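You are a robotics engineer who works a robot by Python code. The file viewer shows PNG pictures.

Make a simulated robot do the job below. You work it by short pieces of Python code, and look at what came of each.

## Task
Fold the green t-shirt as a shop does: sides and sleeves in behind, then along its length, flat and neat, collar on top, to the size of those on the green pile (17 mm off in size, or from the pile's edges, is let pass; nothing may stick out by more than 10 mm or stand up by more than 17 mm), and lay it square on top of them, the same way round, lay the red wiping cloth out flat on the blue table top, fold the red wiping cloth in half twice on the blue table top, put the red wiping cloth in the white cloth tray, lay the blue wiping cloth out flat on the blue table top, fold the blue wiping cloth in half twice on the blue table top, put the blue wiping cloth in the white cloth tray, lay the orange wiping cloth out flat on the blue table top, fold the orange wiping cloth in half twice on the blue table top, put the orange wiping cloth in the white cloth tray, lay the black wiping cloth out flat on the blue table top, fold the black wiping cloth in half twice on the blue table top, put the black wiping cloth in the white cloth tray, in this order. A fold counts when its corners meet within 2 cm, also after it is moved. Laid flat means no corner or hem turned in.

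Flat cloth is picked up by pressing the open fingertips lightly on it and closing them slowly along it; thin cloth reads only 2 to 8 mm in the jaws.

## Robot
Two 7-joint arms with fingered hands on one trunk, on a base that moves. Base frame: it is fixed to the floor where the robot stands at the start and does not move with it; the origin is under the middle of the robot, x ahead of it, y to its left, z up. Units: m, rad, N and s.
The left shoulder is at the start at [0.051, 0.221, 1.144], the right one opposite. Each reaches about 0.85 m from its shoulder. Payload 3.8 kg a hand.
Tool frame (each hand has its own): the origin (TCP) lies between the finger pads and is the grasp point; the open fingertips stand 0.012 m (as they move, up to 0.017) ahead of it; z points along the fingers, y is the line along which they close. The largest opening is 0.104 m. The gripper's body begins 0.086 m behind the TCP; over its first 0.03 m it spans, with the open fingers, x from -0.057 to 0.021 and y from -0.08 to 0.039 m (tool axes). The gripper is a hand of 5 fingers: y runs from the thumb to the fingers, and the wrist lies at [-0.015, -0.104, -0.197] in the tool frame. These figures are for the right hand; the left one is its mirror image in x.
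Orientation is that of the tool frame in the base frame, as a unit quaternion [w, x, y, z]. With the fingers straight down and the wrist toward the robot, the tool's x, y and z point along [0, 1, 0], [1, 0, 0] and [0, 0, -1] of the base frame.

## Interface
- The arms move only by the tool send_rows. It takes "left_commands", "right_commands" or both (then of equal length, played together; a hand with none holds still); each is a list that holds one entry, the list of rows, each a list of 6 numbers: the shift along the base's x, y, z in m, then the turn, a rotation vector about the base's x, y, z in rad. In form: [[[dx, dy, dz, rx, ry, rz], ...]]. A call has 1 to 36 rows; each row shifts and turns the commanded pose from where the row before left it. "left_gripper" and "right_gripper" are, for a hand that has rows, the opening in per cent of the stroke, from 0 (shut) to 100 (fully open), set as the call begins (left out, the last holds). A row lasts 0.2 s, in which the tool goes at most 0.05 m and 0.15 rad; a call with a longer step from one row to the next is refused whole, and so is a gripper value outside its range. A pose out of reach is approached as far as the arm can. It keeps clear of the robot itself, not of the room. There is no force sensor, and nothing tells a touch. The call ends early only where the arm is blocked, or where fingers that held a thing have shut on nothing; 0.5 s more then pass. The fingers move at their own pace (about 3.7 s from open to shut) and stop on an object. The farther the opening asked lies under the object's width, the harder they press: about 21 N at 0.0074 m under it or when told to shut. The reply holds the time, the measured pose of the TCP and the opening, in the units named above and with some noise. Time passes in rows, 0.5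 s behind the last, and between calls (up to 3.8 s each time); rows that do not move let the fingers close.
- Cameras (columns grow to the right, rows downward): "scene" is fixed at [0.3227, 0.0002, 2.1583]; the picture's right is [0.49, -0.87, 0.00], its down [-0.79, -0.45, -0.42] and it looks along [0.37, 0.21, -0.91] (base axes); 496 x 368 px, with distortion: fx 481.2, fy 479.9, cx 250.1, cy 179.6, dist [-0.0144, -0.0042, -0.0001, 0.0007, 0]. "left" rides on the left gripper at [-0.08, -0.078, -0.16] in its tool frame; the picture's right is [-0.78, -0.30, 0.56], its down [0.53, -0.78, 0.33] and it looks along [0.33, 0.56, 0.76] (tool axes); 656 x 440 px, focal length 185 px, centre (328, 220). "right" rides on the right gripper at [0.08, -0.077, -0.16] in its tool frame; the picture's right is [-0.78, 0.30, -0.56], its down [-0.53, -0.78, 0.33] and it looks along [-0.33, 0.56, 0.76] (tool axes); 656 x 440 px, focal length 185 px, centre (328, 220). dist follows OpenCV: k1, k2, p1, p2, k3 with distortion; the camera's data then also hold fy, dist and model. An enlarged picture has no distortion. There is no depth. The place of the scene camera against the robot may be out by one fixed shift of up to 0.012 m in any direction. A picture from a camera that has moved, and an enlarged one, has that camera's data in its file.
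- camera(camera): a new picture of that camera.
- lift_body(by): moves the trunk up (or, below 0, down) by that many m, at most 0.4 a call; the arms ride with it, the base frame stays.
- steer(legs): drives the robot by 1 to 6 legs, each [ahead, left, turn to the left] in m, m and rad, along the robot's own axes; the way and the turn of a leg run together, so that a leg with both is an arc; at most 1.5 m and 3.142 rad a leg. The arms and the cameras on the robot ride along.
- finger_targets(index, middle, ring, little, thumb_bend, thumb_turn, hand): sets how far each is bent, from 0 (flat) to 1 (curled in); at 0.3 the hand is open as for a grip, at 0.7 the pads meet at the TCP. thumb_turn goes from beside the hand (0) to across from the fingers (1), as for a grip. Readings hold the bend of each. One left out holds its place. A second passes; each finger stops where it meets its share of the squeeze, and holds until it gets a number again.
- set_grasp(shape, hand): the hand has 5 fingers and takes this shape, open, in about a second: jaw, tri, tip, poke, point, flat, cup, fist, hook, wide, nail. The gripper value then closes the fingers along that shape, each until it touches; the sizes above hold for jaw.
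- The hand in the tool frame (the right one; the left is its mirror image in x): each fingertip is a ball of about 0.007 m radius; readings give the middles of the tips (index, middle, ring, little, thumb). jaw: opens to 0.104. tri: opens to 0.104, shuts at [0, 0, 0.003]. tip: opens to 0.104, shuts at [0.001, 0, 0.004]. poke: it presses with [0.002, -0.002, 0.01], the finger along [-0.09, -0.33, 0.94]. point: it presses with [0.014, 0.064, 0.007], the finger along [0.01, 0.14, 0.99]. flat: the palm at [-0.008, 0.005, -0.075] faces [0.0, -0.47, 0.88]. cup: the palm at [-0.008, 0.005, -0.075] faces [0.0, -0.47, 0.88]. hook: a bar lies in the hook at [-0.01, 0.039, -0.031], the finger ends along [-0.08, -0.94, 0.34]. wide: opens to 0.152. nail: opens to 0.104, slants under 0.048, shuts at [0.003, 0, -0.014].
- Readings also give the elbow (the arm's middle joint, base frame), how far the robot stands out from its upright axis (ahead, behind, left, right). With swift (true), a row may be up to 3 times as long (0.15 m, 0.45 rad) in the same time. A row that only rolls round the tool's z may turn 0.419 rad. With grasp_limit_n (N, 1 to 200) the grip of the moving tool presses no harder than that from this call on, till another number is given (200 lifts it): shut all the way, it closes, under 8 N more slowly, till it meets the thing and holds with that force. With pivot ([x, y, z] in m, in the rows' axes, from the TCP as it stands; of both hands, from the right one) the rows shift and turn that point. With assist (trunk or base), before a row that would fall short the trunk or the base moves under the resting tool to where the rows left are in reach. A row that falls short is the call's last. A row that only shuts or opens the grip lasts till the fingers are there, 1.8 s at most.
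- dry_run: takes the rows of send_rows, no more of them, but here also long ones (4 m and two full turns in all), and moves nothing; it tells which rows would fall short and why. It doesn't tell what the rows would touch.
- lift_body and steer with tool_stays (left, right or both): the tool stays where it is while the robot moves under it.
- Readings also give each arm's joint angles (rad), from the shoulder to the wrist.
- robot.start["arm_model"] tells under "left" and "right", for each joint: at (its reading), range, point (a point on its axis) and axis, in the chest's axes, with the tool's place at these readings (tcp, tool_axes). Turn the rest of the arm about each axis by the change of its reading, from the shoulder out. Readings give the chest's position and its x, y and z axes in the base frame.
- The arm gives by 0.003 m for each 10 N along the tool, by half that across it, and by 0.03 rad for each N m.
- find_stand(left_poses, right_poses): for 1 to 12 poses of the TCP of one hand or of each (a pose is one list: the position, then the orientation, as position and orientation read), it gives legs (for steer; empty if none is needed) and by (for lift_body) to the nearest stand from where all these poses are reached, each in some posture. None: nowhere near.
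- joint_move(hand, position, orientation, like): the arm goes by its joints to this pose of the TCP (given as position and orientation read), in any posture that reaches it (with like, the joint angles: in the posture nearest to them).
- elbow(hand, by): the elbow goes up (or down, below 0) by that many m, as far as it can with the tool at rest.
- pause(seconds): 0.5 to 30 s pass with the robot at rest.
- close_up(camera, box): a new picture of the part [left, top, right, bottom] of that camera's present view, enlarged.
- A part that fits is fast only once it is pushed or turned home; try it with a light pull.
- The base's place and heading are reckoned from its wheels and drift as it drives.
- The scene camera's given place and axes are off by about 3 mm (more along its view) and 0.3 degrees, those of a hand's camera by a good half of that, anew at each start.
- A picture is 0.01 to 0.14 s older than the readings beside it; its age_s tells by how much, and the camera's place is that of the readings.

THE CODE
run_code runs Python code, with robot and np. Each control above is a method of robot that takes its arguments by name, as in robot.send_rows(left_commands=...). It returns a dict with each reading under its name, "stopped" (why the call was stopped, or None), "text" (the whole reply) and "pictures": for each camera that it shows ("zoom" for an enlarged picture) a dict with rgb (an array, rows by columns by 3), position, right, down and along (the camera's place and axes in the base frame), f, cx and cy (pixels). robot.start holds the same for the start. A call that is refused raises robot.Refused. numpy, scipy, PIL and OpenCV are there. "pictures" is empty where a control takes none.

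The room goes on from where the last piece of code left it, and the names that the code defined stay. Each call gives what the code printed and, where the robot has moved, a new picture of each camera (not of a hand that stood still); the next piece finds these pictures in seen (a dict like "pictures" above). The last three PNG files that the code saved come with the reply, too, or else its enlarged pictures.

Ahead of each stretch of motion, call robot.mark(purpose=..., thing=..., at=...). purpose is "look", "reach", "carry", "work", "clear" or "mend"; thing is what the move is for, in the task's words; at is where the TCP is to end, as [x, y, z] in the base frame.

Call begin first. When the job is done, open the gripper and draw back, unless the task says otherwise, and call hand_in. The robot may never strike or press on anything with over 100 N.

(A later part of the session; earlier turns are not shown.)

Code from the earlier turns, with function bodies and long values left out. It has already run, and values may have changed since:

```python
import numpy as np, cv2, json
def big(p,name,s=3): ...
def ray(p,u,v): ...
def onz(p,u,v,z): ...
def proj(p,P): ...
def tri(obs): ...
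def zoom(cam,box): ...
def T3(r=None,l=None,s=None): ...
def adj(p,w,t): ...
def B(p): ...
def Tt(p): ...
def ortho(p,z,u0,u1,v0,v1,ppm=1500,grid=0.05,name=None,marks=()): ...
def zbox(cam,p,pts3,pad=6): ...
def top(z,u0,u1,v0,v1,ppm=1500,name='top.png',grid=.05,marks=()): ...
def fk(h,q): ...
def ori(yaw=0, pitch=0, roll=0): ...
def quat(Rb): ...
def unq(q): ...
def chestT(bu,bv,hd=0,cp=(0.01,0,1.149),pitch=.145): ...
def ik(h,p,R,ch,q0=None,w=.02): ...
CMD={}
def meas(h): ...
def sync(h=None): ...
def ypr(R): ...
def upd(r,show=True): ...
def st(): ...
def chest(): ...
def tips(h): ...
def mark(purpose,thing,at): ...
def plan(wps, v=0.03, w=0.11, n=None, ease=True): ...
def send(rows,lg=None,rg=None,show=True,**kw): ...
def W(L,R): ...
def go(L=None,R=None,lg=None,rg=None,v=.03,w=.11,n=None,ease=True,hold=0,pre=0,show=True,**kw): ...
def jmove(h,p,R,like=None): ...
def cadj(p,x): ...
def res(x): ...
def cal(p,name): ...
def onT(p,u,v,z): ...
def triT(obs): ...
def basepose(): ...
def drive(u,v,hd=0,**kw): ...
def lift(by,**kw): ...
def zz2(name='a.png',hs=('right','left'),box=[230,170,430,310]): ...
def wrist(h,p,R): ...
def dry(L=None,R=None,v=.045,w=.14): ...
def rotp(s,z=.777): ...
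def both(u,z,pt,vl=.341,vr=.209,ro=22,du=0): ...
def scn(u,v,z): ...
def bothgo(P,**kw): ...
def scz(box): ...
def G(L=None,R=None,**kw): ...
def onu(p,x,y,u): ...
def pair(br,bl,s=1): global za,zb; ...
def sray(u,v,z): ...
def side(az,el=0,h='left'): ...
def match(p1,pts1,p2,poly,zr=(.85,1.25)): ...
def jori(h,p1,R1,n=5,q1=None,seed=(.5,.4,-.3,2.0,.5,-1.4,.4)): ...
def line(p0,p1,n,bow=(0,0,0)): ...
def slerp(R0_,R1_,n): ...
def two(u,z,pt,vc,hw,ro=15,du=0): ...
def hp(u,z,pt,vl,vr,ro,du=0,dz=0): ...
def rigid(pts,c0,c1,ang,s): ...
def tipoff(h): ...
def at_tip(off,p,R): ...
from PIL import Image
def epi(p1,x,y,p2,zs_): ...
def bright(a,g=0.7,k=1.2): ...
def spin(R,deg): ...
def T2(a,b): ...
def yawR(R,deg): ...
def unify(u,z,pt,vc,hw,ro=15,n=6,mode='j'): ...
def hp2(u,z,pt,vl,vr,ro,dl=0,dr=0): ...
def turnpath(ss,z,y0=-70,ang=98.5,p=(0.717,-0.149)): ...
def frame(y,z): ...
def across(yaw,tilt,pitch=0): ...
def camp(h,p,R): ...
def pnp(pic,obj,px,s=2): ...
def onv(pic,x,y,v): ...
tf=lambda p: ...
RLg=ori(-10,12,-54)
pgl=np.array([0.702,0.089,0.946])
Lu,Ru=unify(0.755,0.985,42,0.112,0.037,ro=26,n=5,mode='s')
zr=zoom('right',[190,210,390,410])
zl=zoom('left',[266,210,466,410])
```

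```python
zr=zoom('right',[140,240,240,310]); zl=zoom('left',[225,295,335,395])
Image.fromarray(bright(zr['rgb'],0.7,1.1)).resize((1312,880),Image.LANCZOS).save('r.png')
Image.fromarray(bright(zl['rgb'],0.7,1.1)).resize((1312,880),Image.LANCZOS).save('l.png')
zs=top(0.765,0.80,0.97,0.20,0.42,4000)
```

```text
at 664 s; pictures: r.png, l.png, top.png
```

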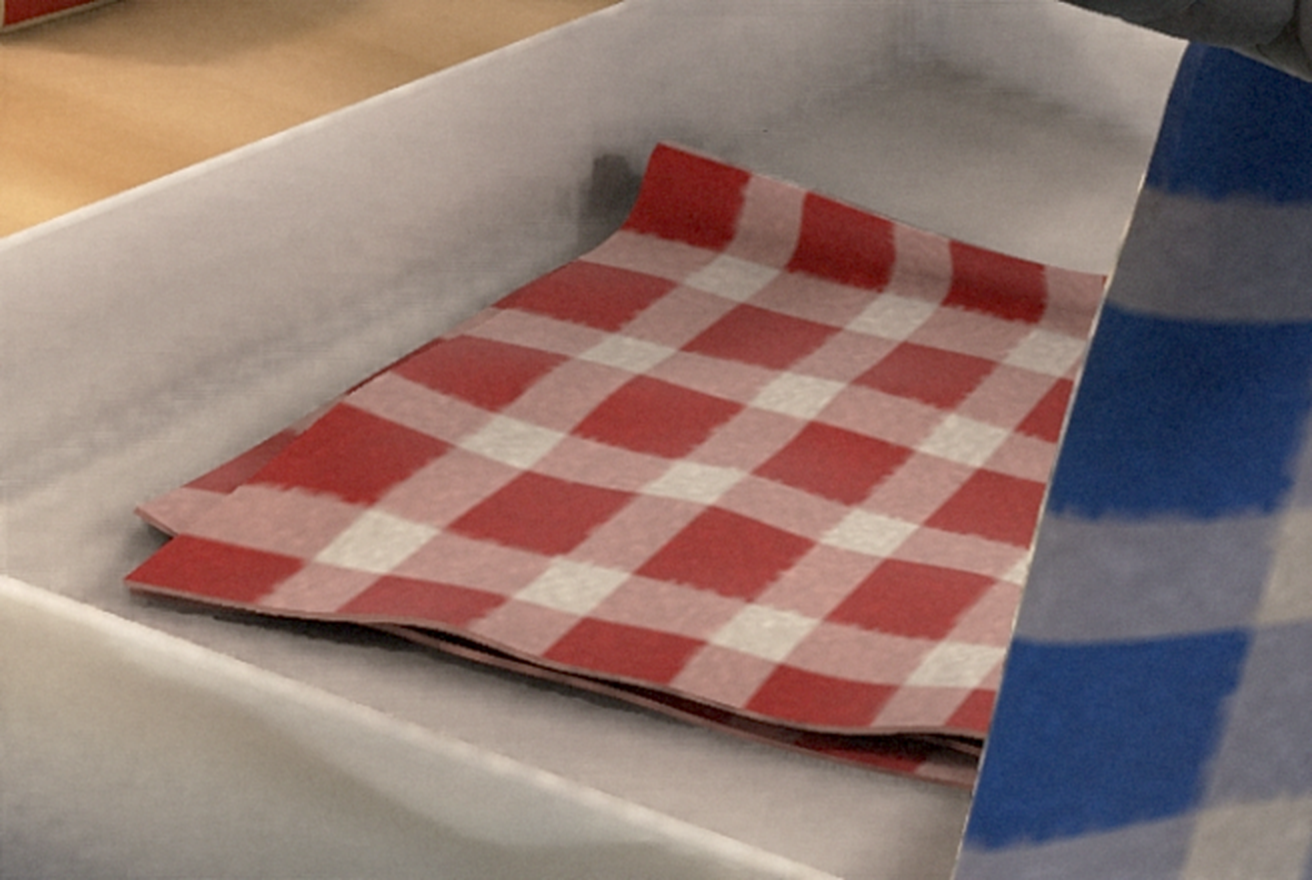

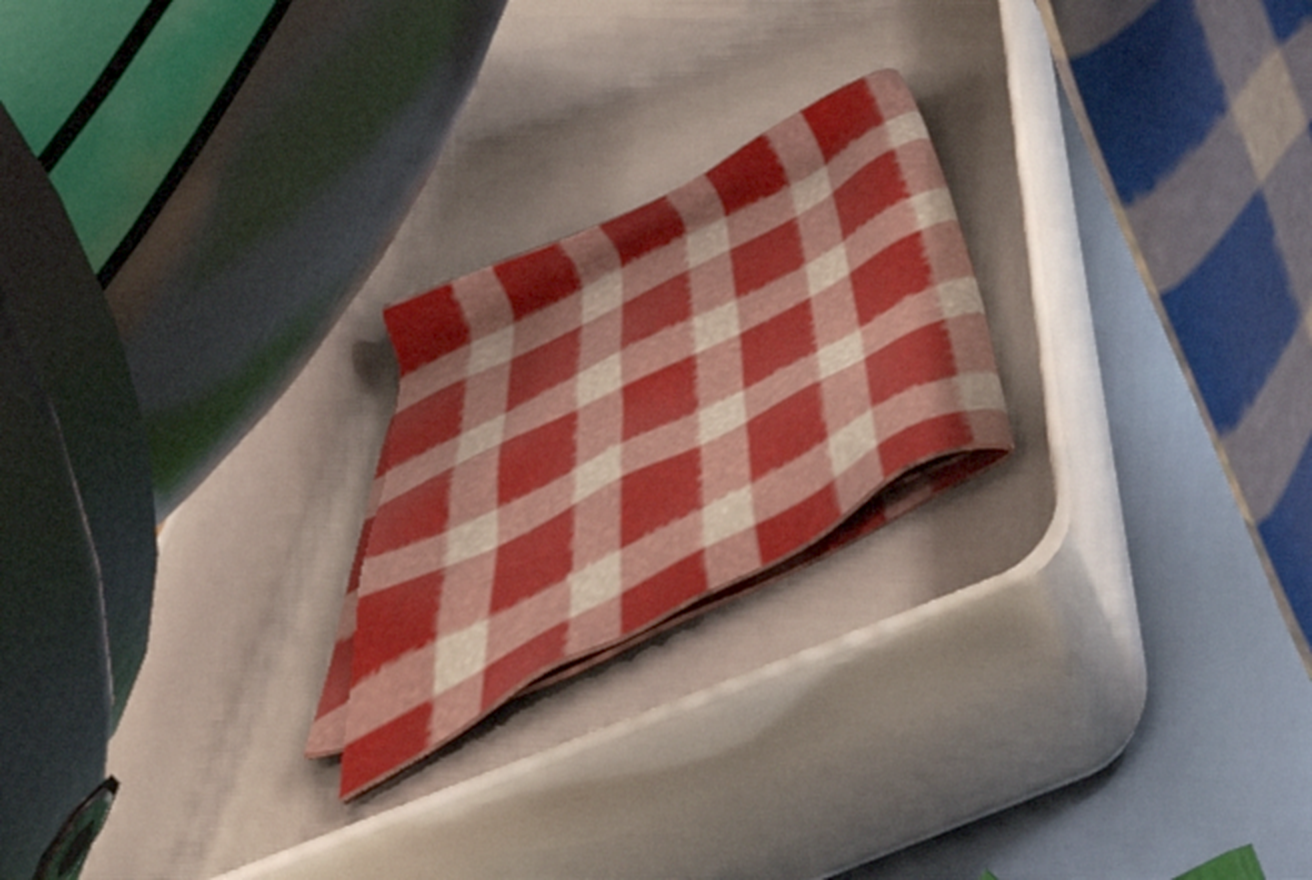

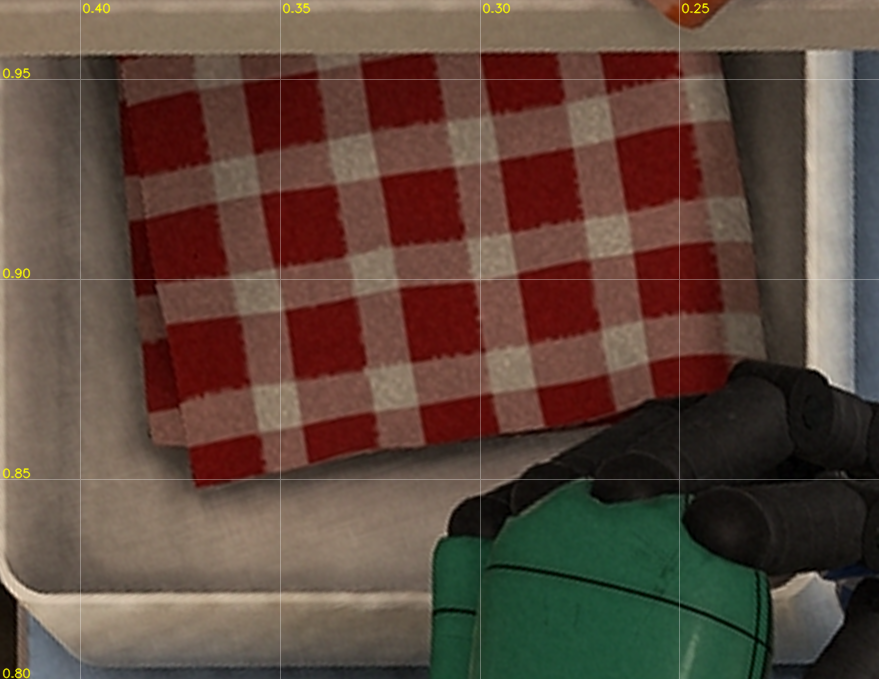

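```python
mark('carry','blue wiping cloth',(0.73,0.35,0.985))
drive(0.20,0.312,0)
zr=zoom('right',[170,200,390,400]); zl=zoom('left',[266,200,486,400])
Image.fromarray(bright(zr['rgb'],0.7,1.1)).resize((1312,880),Image.LANCZOS).save('r.png')
Image.fromarray(bright(zl['rgb'],0.6,1.2)).resize((1312,880),Image.LANCZOS).save('l.png')
zs=top(0.985,0.62,0.84,0.18,0.44,3000)
```

```text
l [0.728 0.344 0.985] [  0.2  42.1 -26. ] err [0. 0. 0.] w 0.0 elb [0.41  0.725 0.925] q [ 0.83  0.81 -0.81  2.39 -0.   -1.01  1.32]
r [0.729 0.271 0.985] [ 0.1 42.2 26.3] err [0. 0. 0.] w 0.0 elb [ 0.416 -0.117  0.935] q [ 0.87  0.84 -0.85  2.39 -0.01 -1.    1.37]
base [0.198 0.307 0.005] [0.56, 0.38, 0.49, 0.49]
at 666 s; pictures: scene, right, left, r.png, l.png, top.png
```

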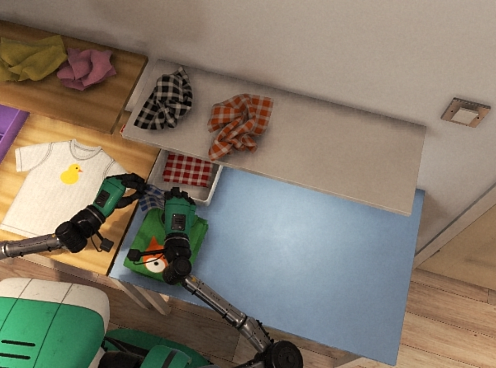

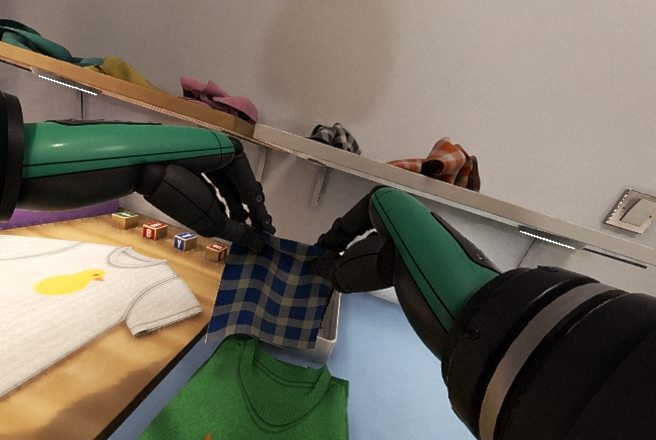

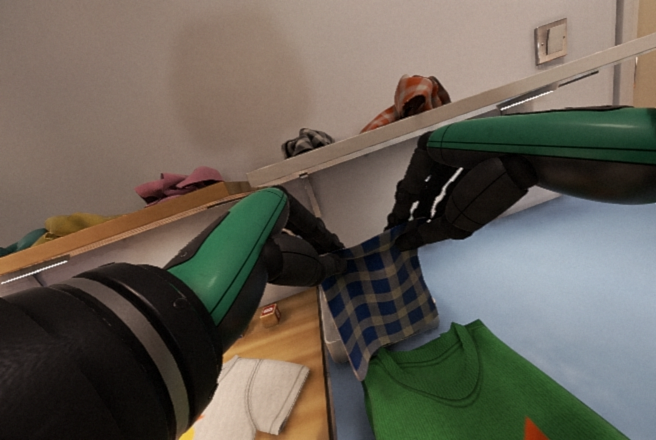

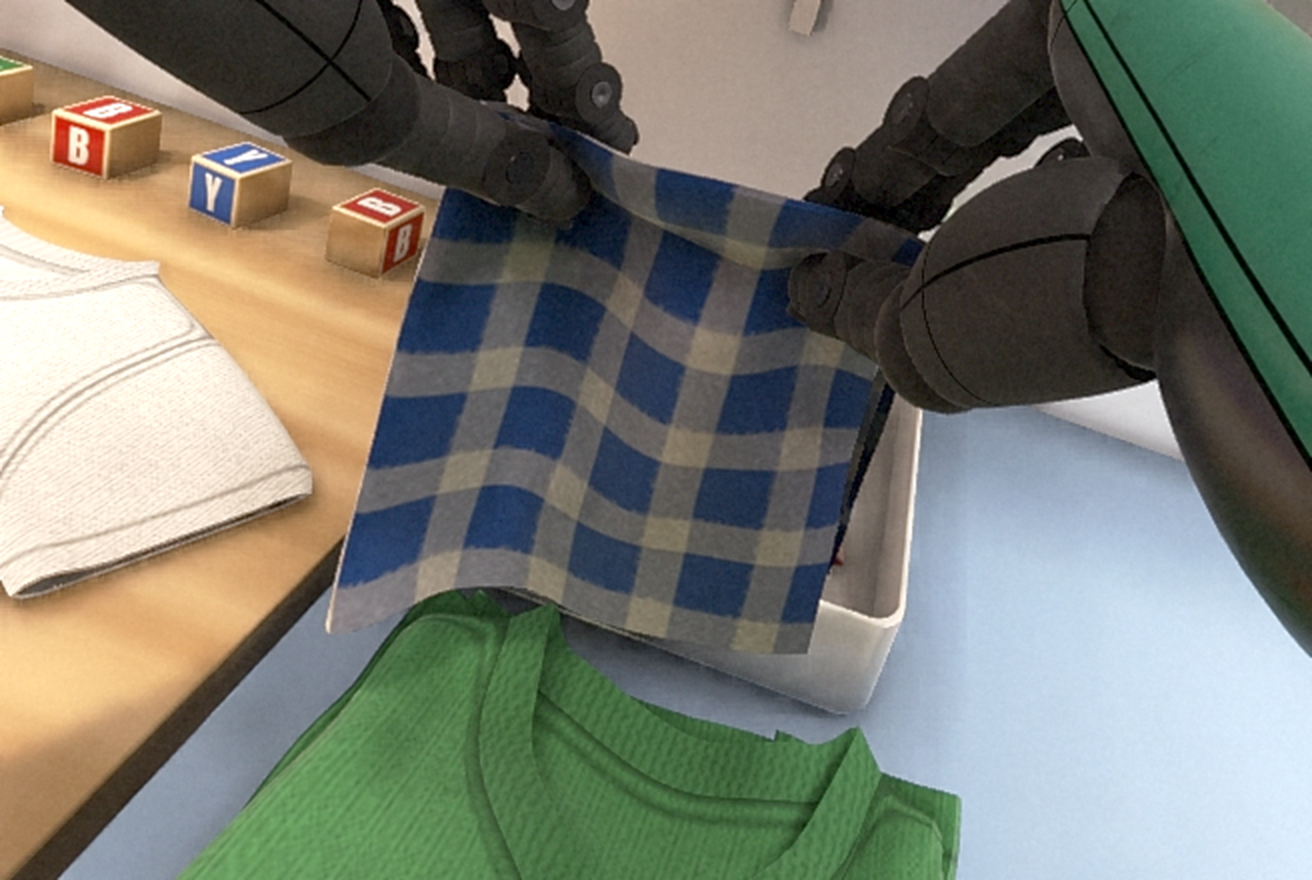

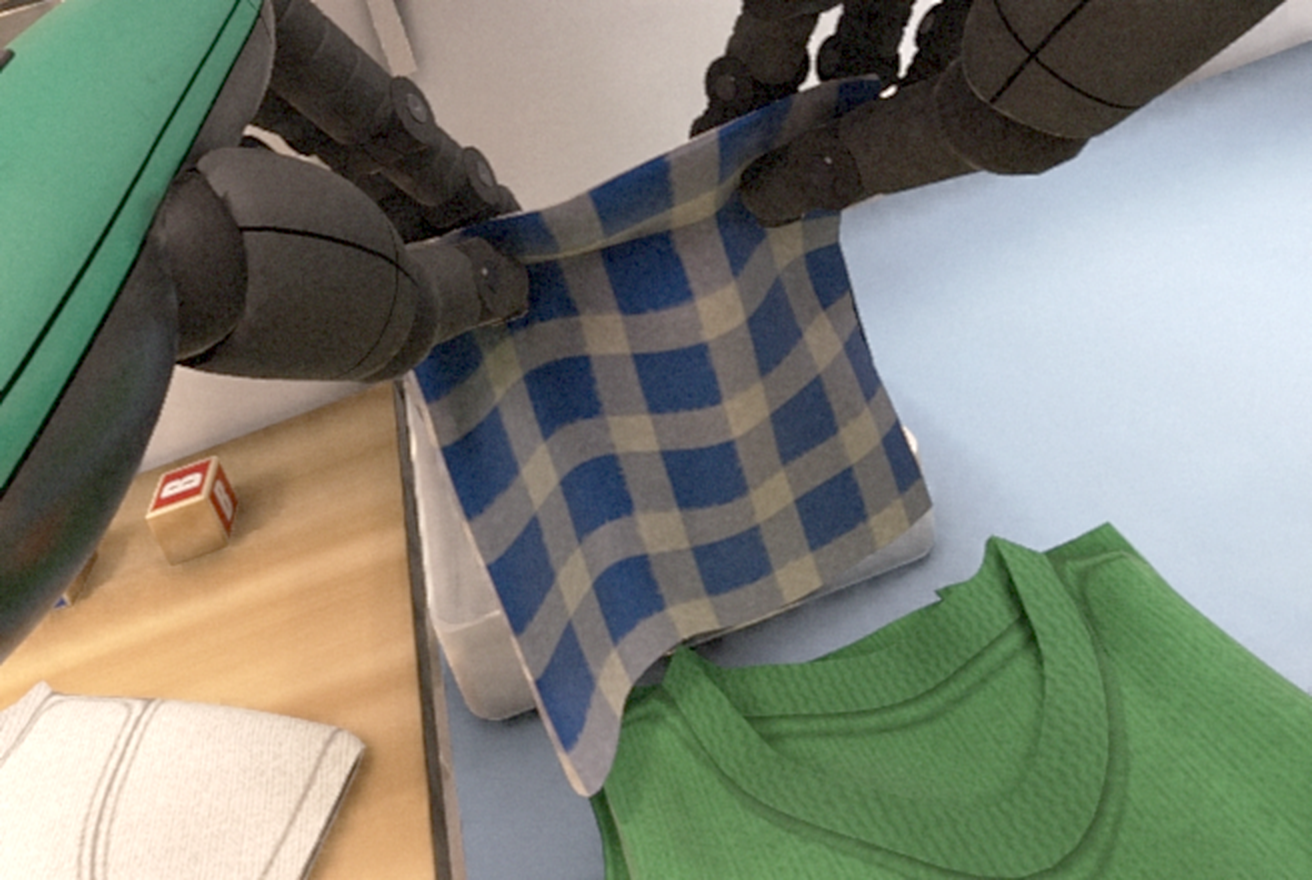

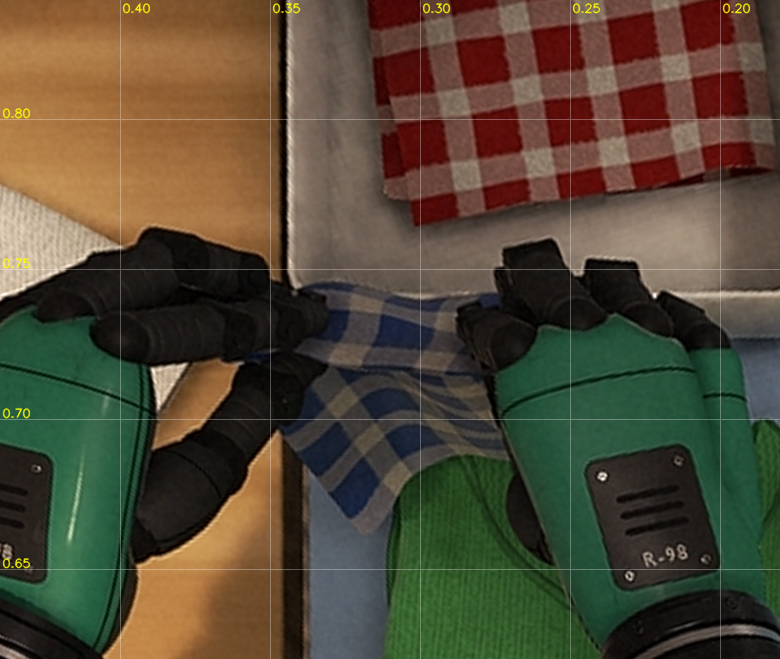

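```python
for n,a,b in (('bl',(328,630),(585,795)),('br',(807,652),(931,500)),('r4',(440,570),(612,680)),('r3',(545,580),(690,615)),('r2',(650,620),(795,575))):
    print(n,T2(a,b))
vc=0.312;hw=0.0375
PA=[two(0.80,0.97,50,vc,hw,26),two(0.88,0.955,56,vc,hw,26),two(0.975,0.925,58,vc,hw,26)]
PB=[two(0.972,0.895,54,vc,hw,26),two(0.95,0.865,44,vc,hw,26),two(0.92,0.835,30,vc,hw,26),two(0.895,0.815,14,vc,hw,26)]
for p in PA+PB: print(np.round(wrist('left',*p[0]),3),np.round(camp('left',*p[0]),3))
dry([p[0] for p in PA+PB],[p[1] for p in PA+PB])
```

```text
bl ([0.706, 0.362, 0.845], np.float64(2.3))
br ([0.74, 0.242, 0.855], np.float64(2.2))
r4 ([0.727, 0.347, 0.85], np.float64(2.3))
r3 ([0.736, 0.32, 0.85], np.float64(1.2))
r2 ([0.736, 0.288, 0.85], np.float64(1.3))
[0.603 0.449 1.   ] [0.613 0.348 1.025]
[0.681 0.449 0.964] [0.688 0.348 0.99 ]
[0.775 0.449 0.927] [0.782 0.348 0.954]
[0.773 0.449 0.911] [0.781 0.348 0.937]
[0.757 0.449 0.915] [0.77  0.348 0.939]
[0.745 0.449 0.931] [0.763 0.348 0.951]
[0.753 0.449 0.955] [0.776 0.348 0.97 ]
dry ok
at 666 s; pictures: scene
```

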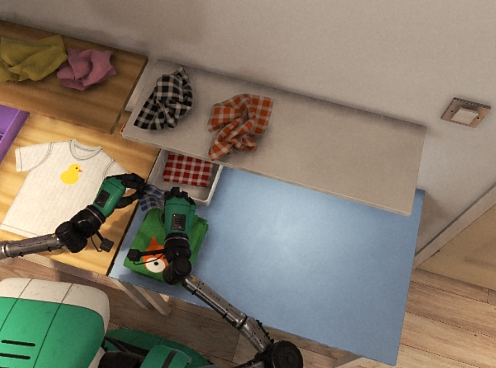

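```python
vc=0.313;hw=0.0378
PA=[two(0.80,0.972,50,vc,hw,26),two(0.88,0.958,56,vc,hw,26),two(0.96,0.945,58,vc,hw,26),two(1.008,0.928,58,vc,hw,26)]
mark('carry','blue wiping cloth',(0.885,vc+hw,0.818))
bothgo(PA,v=0.03,show=False)
PB=[two(1.003,0.903,56,vc,hw,26),two(0.975,0.888,50,vc,hw,26),two(0.94,0.868,42,vc,hw,26),two(0.908,0.842,30,vc,hw,26),two(0.888,0.818,18,vc,hw,26)]
bothgo(PB,v=0.016)
zr=zoom('right',[170,140,390,340]); zl=zoom('left',[266,140,486,340])
Image.fromarray(bright(zr['rgb'],0.7,1.1)).resize((1312,880),Image.LANCZOS).save('r.png')
Image.fromarray(bright(zl['rgb'],0.6,1.2)).resize((1312,880),Image.LANCZOS).save('l.png')
```

```text
dry ok
dry ok
l [0.888 0.351 0.818] [  0.1  18.1 -25.8] err [0.1 0.3 0.1] w 0.0 elb [0.495 0.675 0.977] q [ 1.28  0.62 -1.3   1.5   0.51 -0.62  1.29]
r [0.887 0.275 0.818] [ 0.  17.8 26. ] err [-0.6 -0.1 -0.5] w 0.0 elb [ 0.502 -0.055  0.978] q [ 1.3   0.6  -1.31  1.5   0.49 -0.63  1.32]
at 672 s; pictures: scene, right, left, r.png, l.png
```

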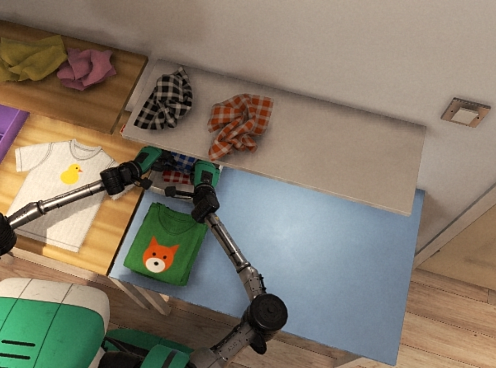

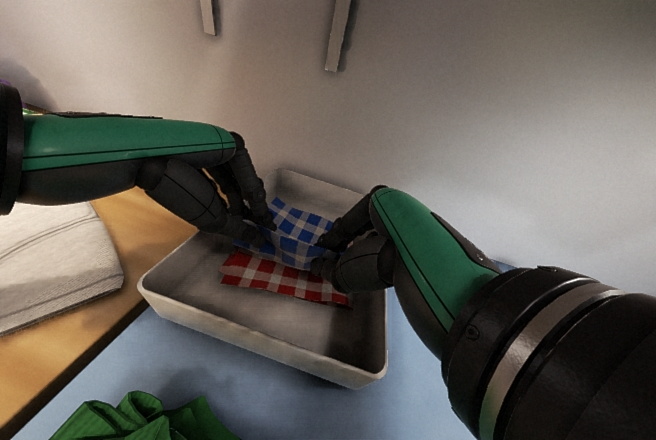

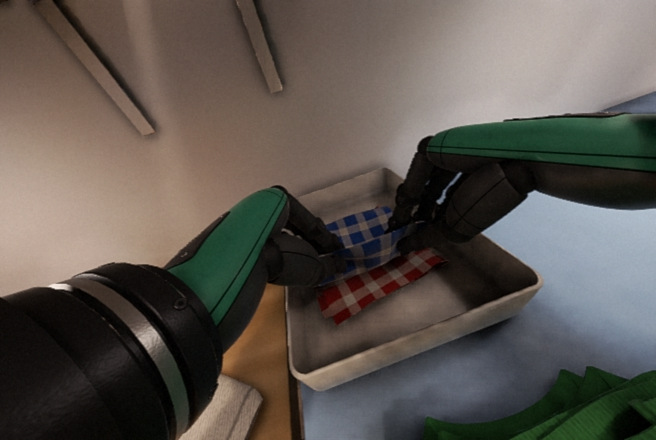

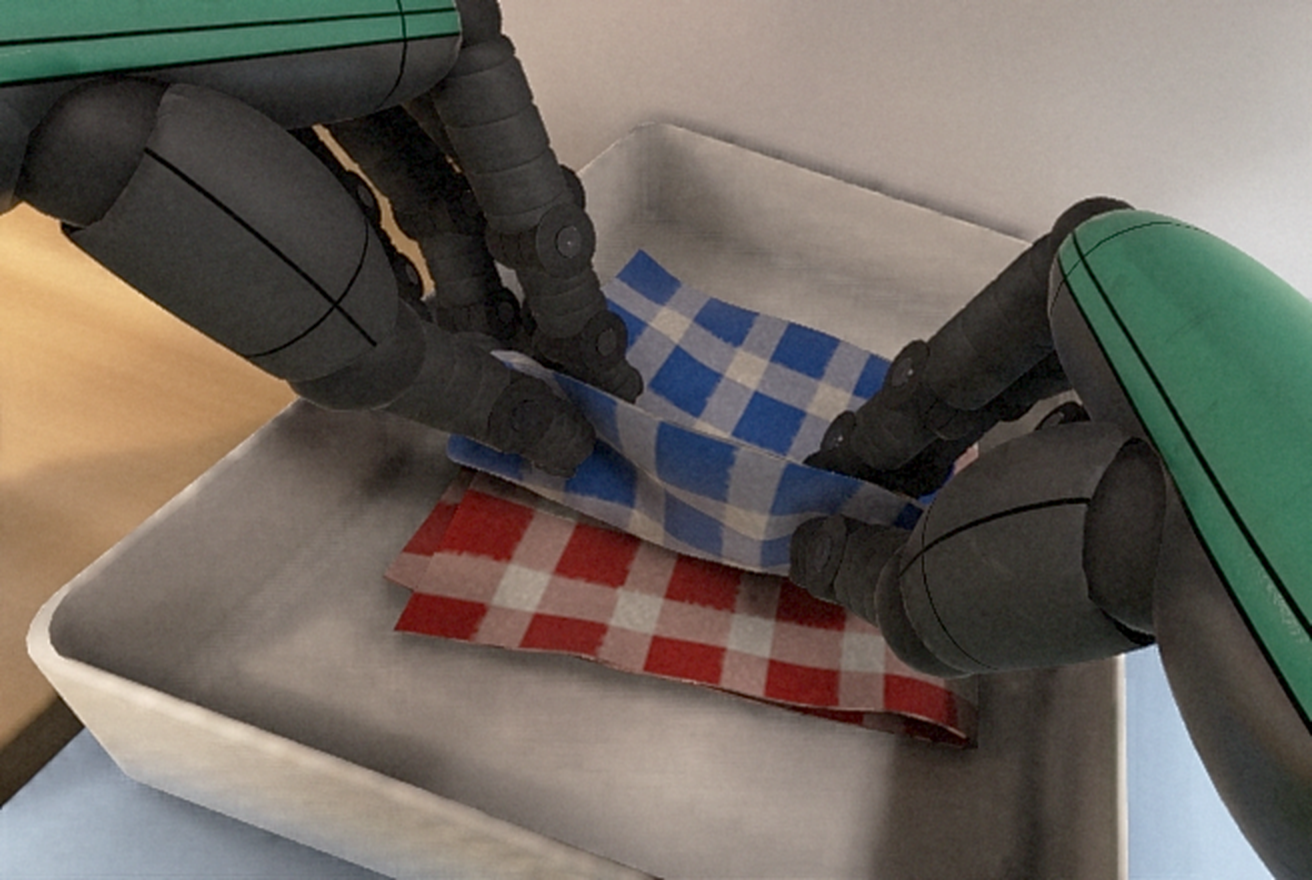

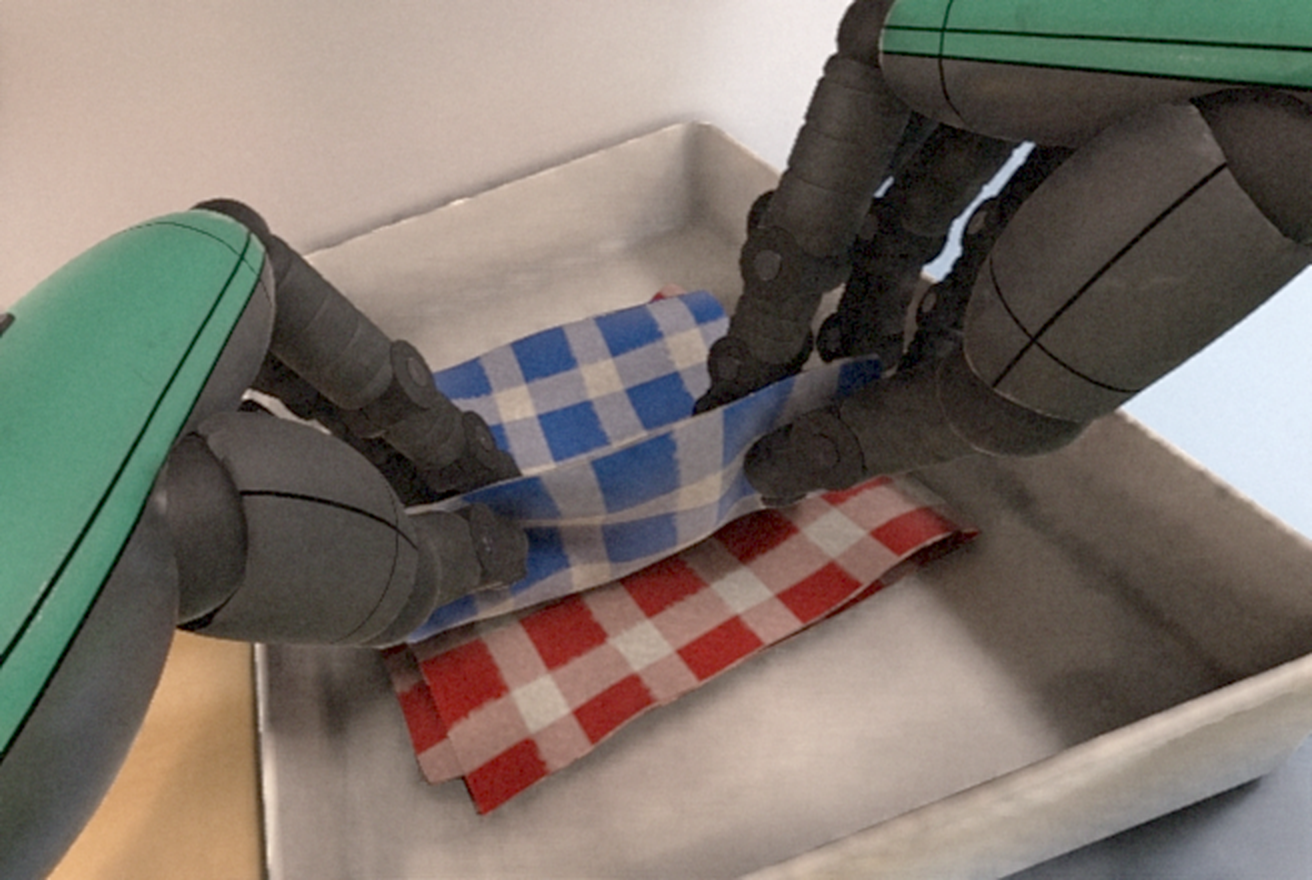

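```python
print(T2((745,370),(515,405)),T2((832,402),(600,378)))
bothgo([two(0.878,0.800,12,vc,hw,26)],v=0.012,show=False)
mark('clear','blue wiping cloth',(0.83,vc+hw,0.87))
bothgo([two(0.868,0.804,12,vc,hw,26),two(0.853,0.822,15,vc,hw,26),two(0.845,0.87,24,vc,hw+0.004,26)],lg=24,rg=24,pre=4,v=0.016)
zr=zoom('right',[200,170,400,350]); zl=zoom('left',[256,170,456,350])
Image.fromarray(bright(zr['rgb'],0.7,1.1)).resize((1312,880),Image.LANCZOS).save('r.png')
Image.fromarray(bright(zl['rgb'],0.6,1.2)).resize((1312,880),Image.LANCZOS).save('l.png')
```

```text
([0.966, 0.323, 0.772], np.float64(2.6)) ([0.97, 0.291, 0.768], np.float64(3.2))
dry ok
dry ok
l [0.845 0.355 0.87 ] [ -0.1  23.7 -25.8] err [-0.1  0.4  0. ] w 0.0255 elb [0.472 0.709 0.983] q [ 1.25  0.76 -1.24  1.8   0.36 -0.73  1.41]
r [0.845 0.272 0.87 ] [-0.3 24.1 26.1] err [-0.4  1.  -0.3] w 0.0269 elb [ 0.48  -0.09   0.985] q [ 1.28  0.74 -1.28  1.8   0.32 -0.74  1.47]
at 676 s; pictures: scene, right, left, r.png, l.png
```

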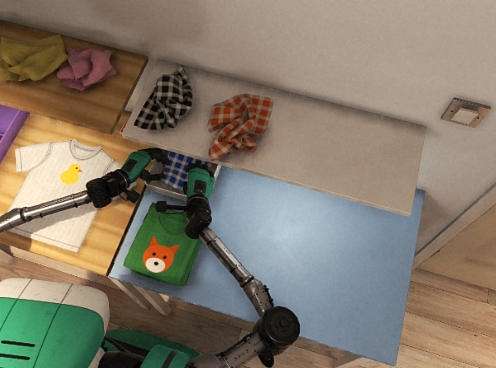

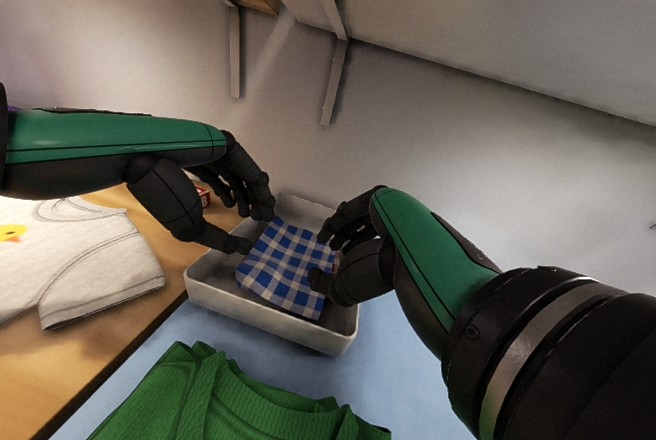

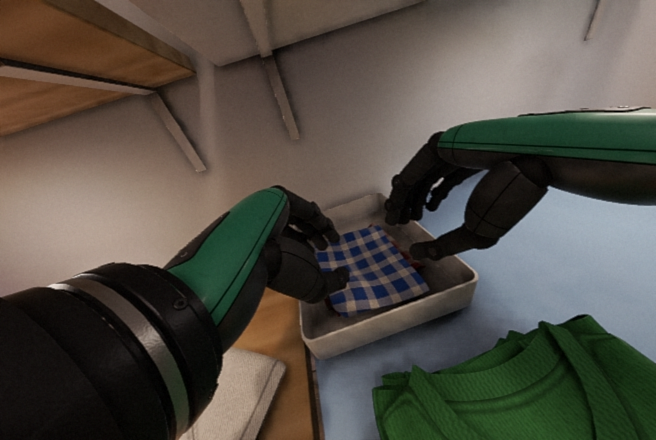

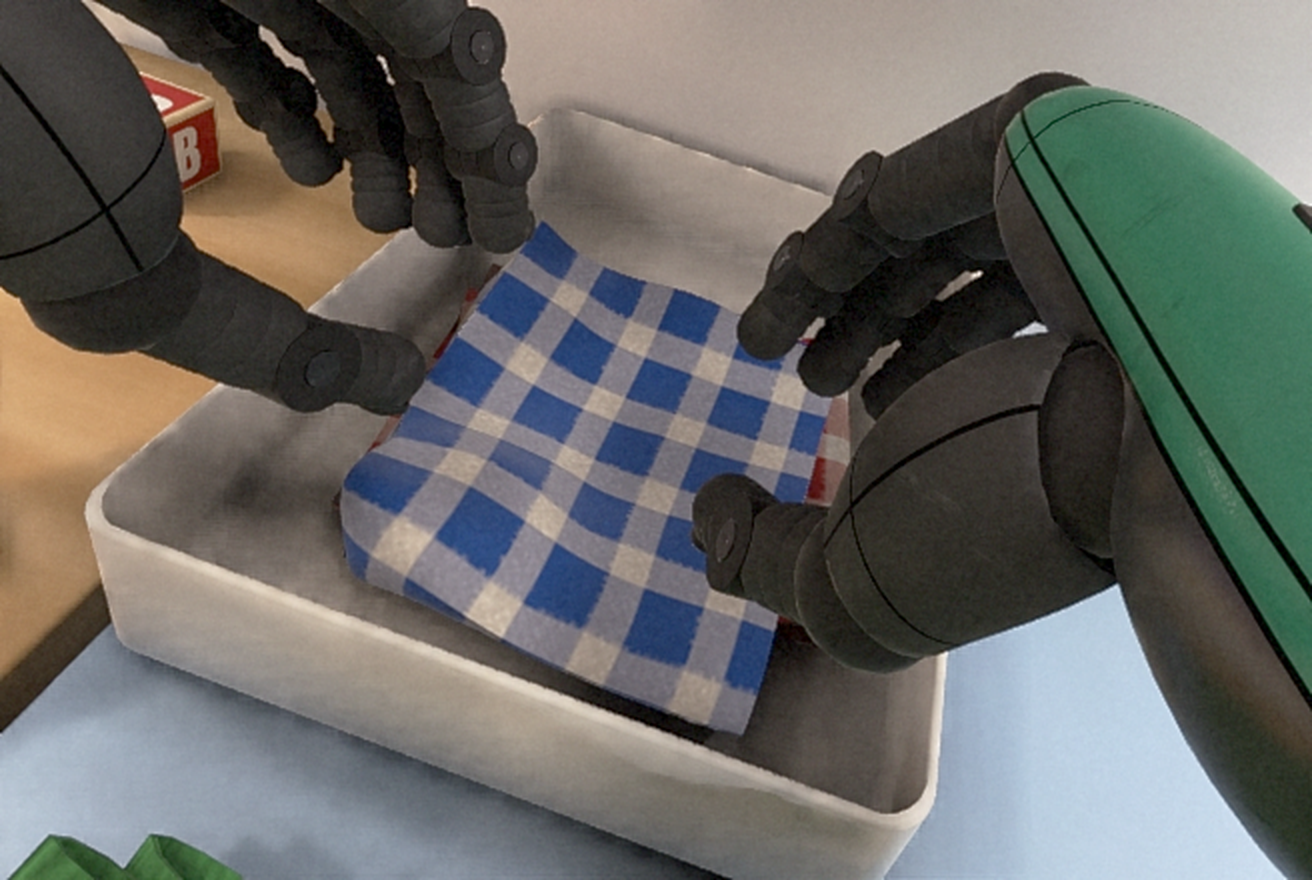

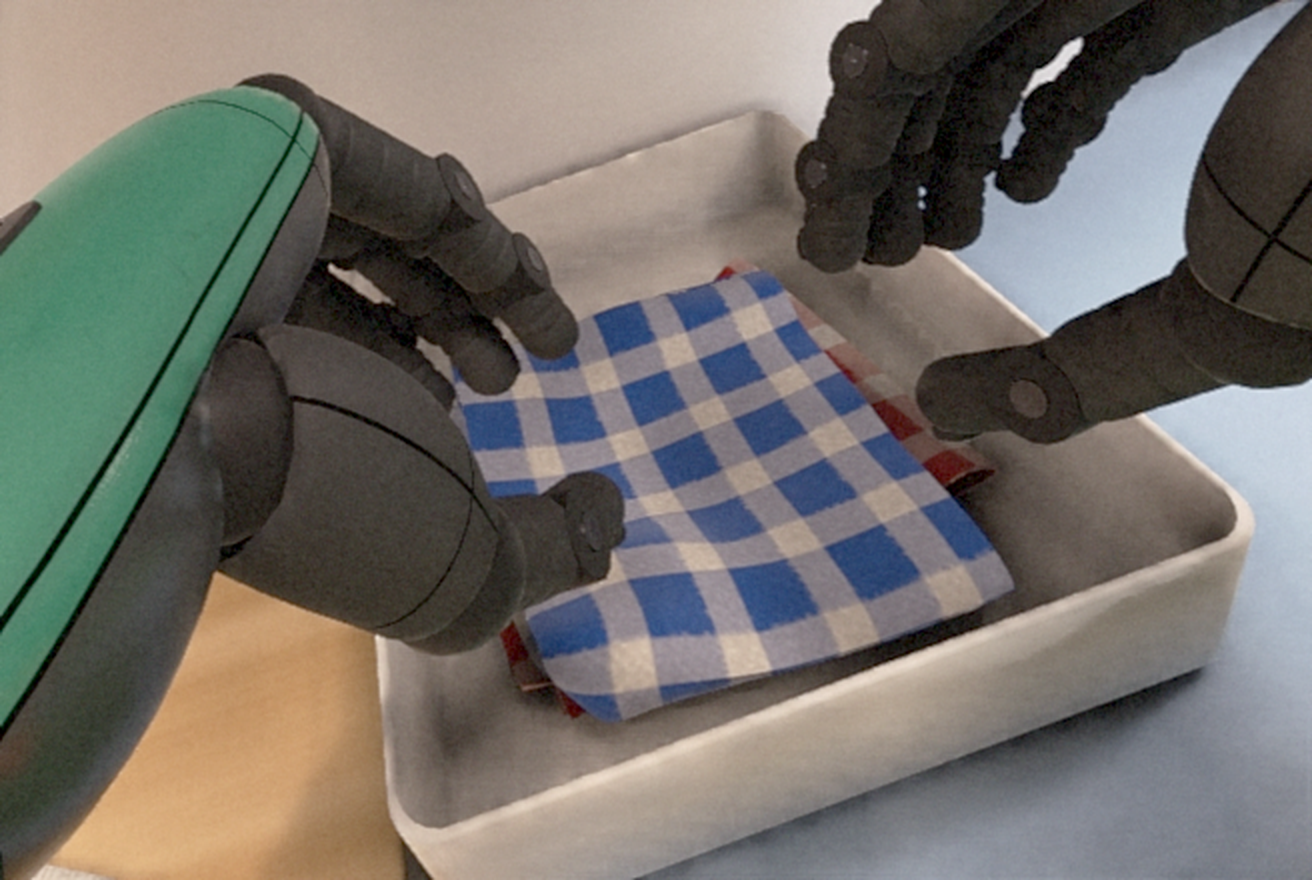

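```python
zl2=zoom('left',[355,215,405,255]); zr2=zoom('right',[262,205,312,245])
Image.fromarray(bright(zr2['rgb'],0.7,1.1)).resize((1312,880),Image.LANCZOS).save('r.png')
Image.fromarray(bright(zl2['rgb'],0.6,1.2)).resize((1312,880),Image.LANCZOS).save('l.png')
ortho(zl,0.772,0.81,1.04,0.20,0.42,3600,0.05,'o.png');
```

```text
at 676 s; pictures: r.png, l.png, o.png
```

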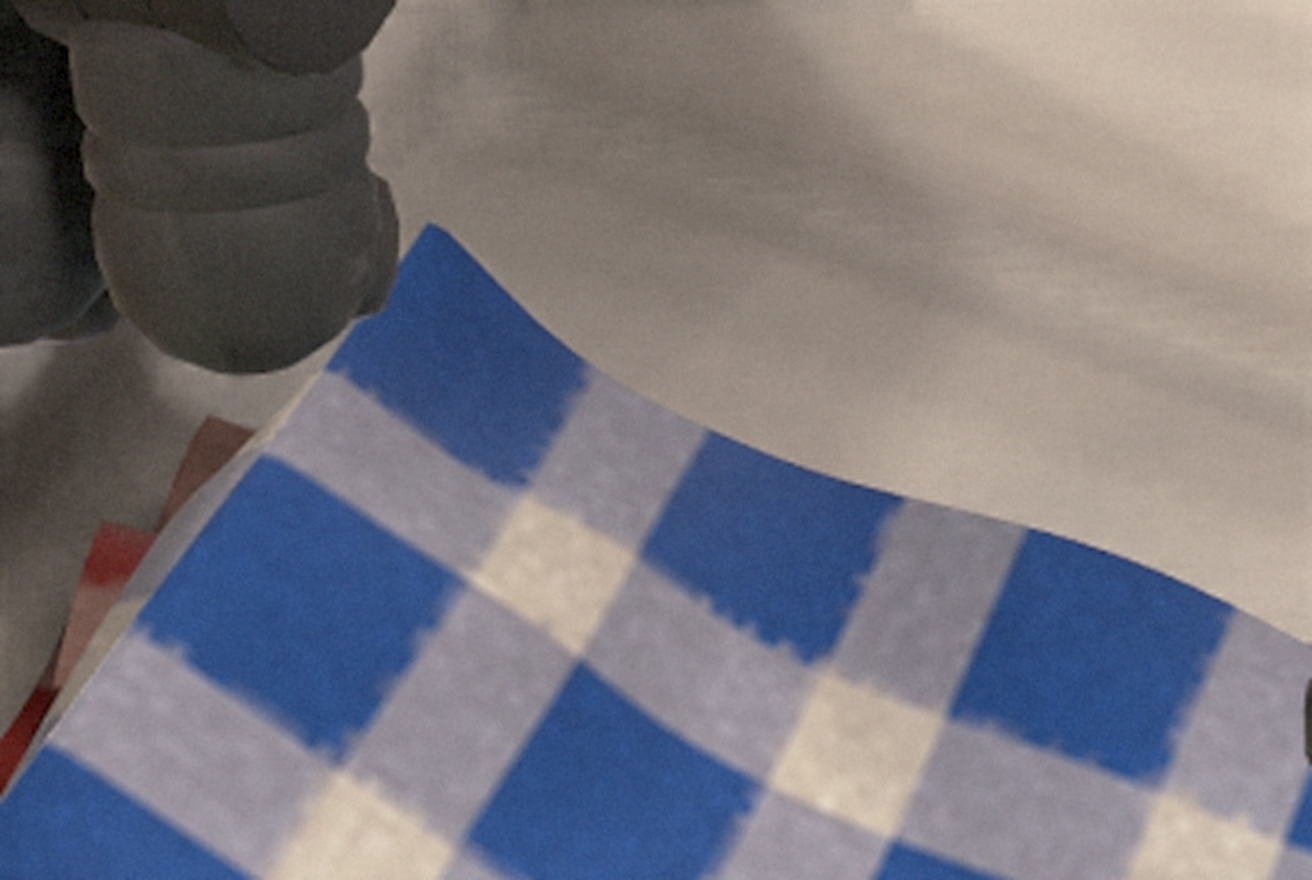

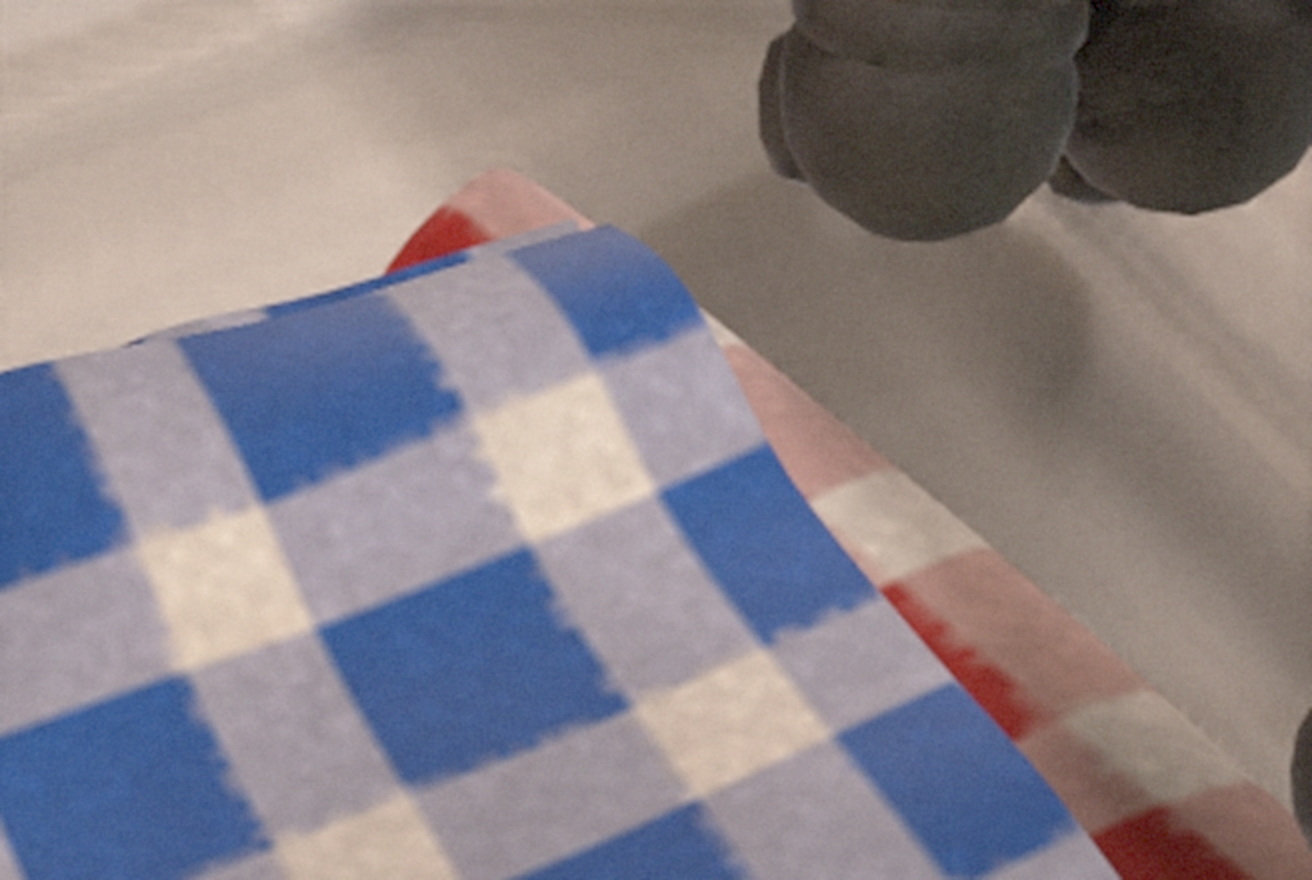

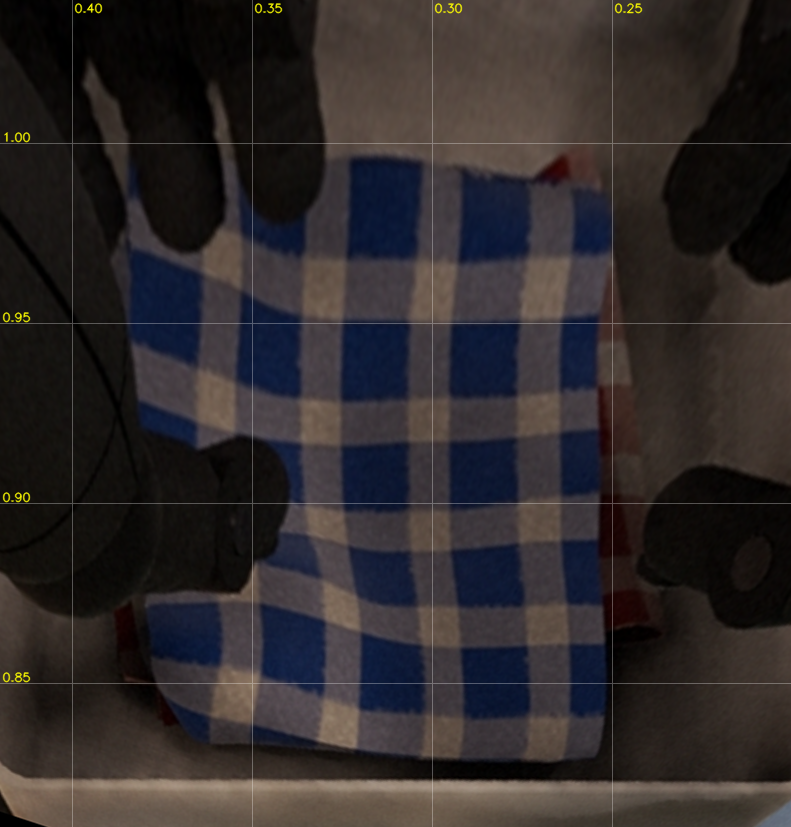

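```python
zo=top(1.11,0.79,1.08,0.02,0.30,3200,'o1.png')
z_=zoom('scene',[195,85,285,168]);Image.fromarray(bright(z_['rgb'],0.85,1.0)).resize((z_['rgb'].shape[1]*2,z_['rgb'].shape[0]*2),Image.LANCZOS).save('s.png')
zk=top(1.11,0.79,1.08,0.22,0.48,3200,'o2.png')
```

```text
at 676 s; pictures: o1.png, s.png, o2.png
```

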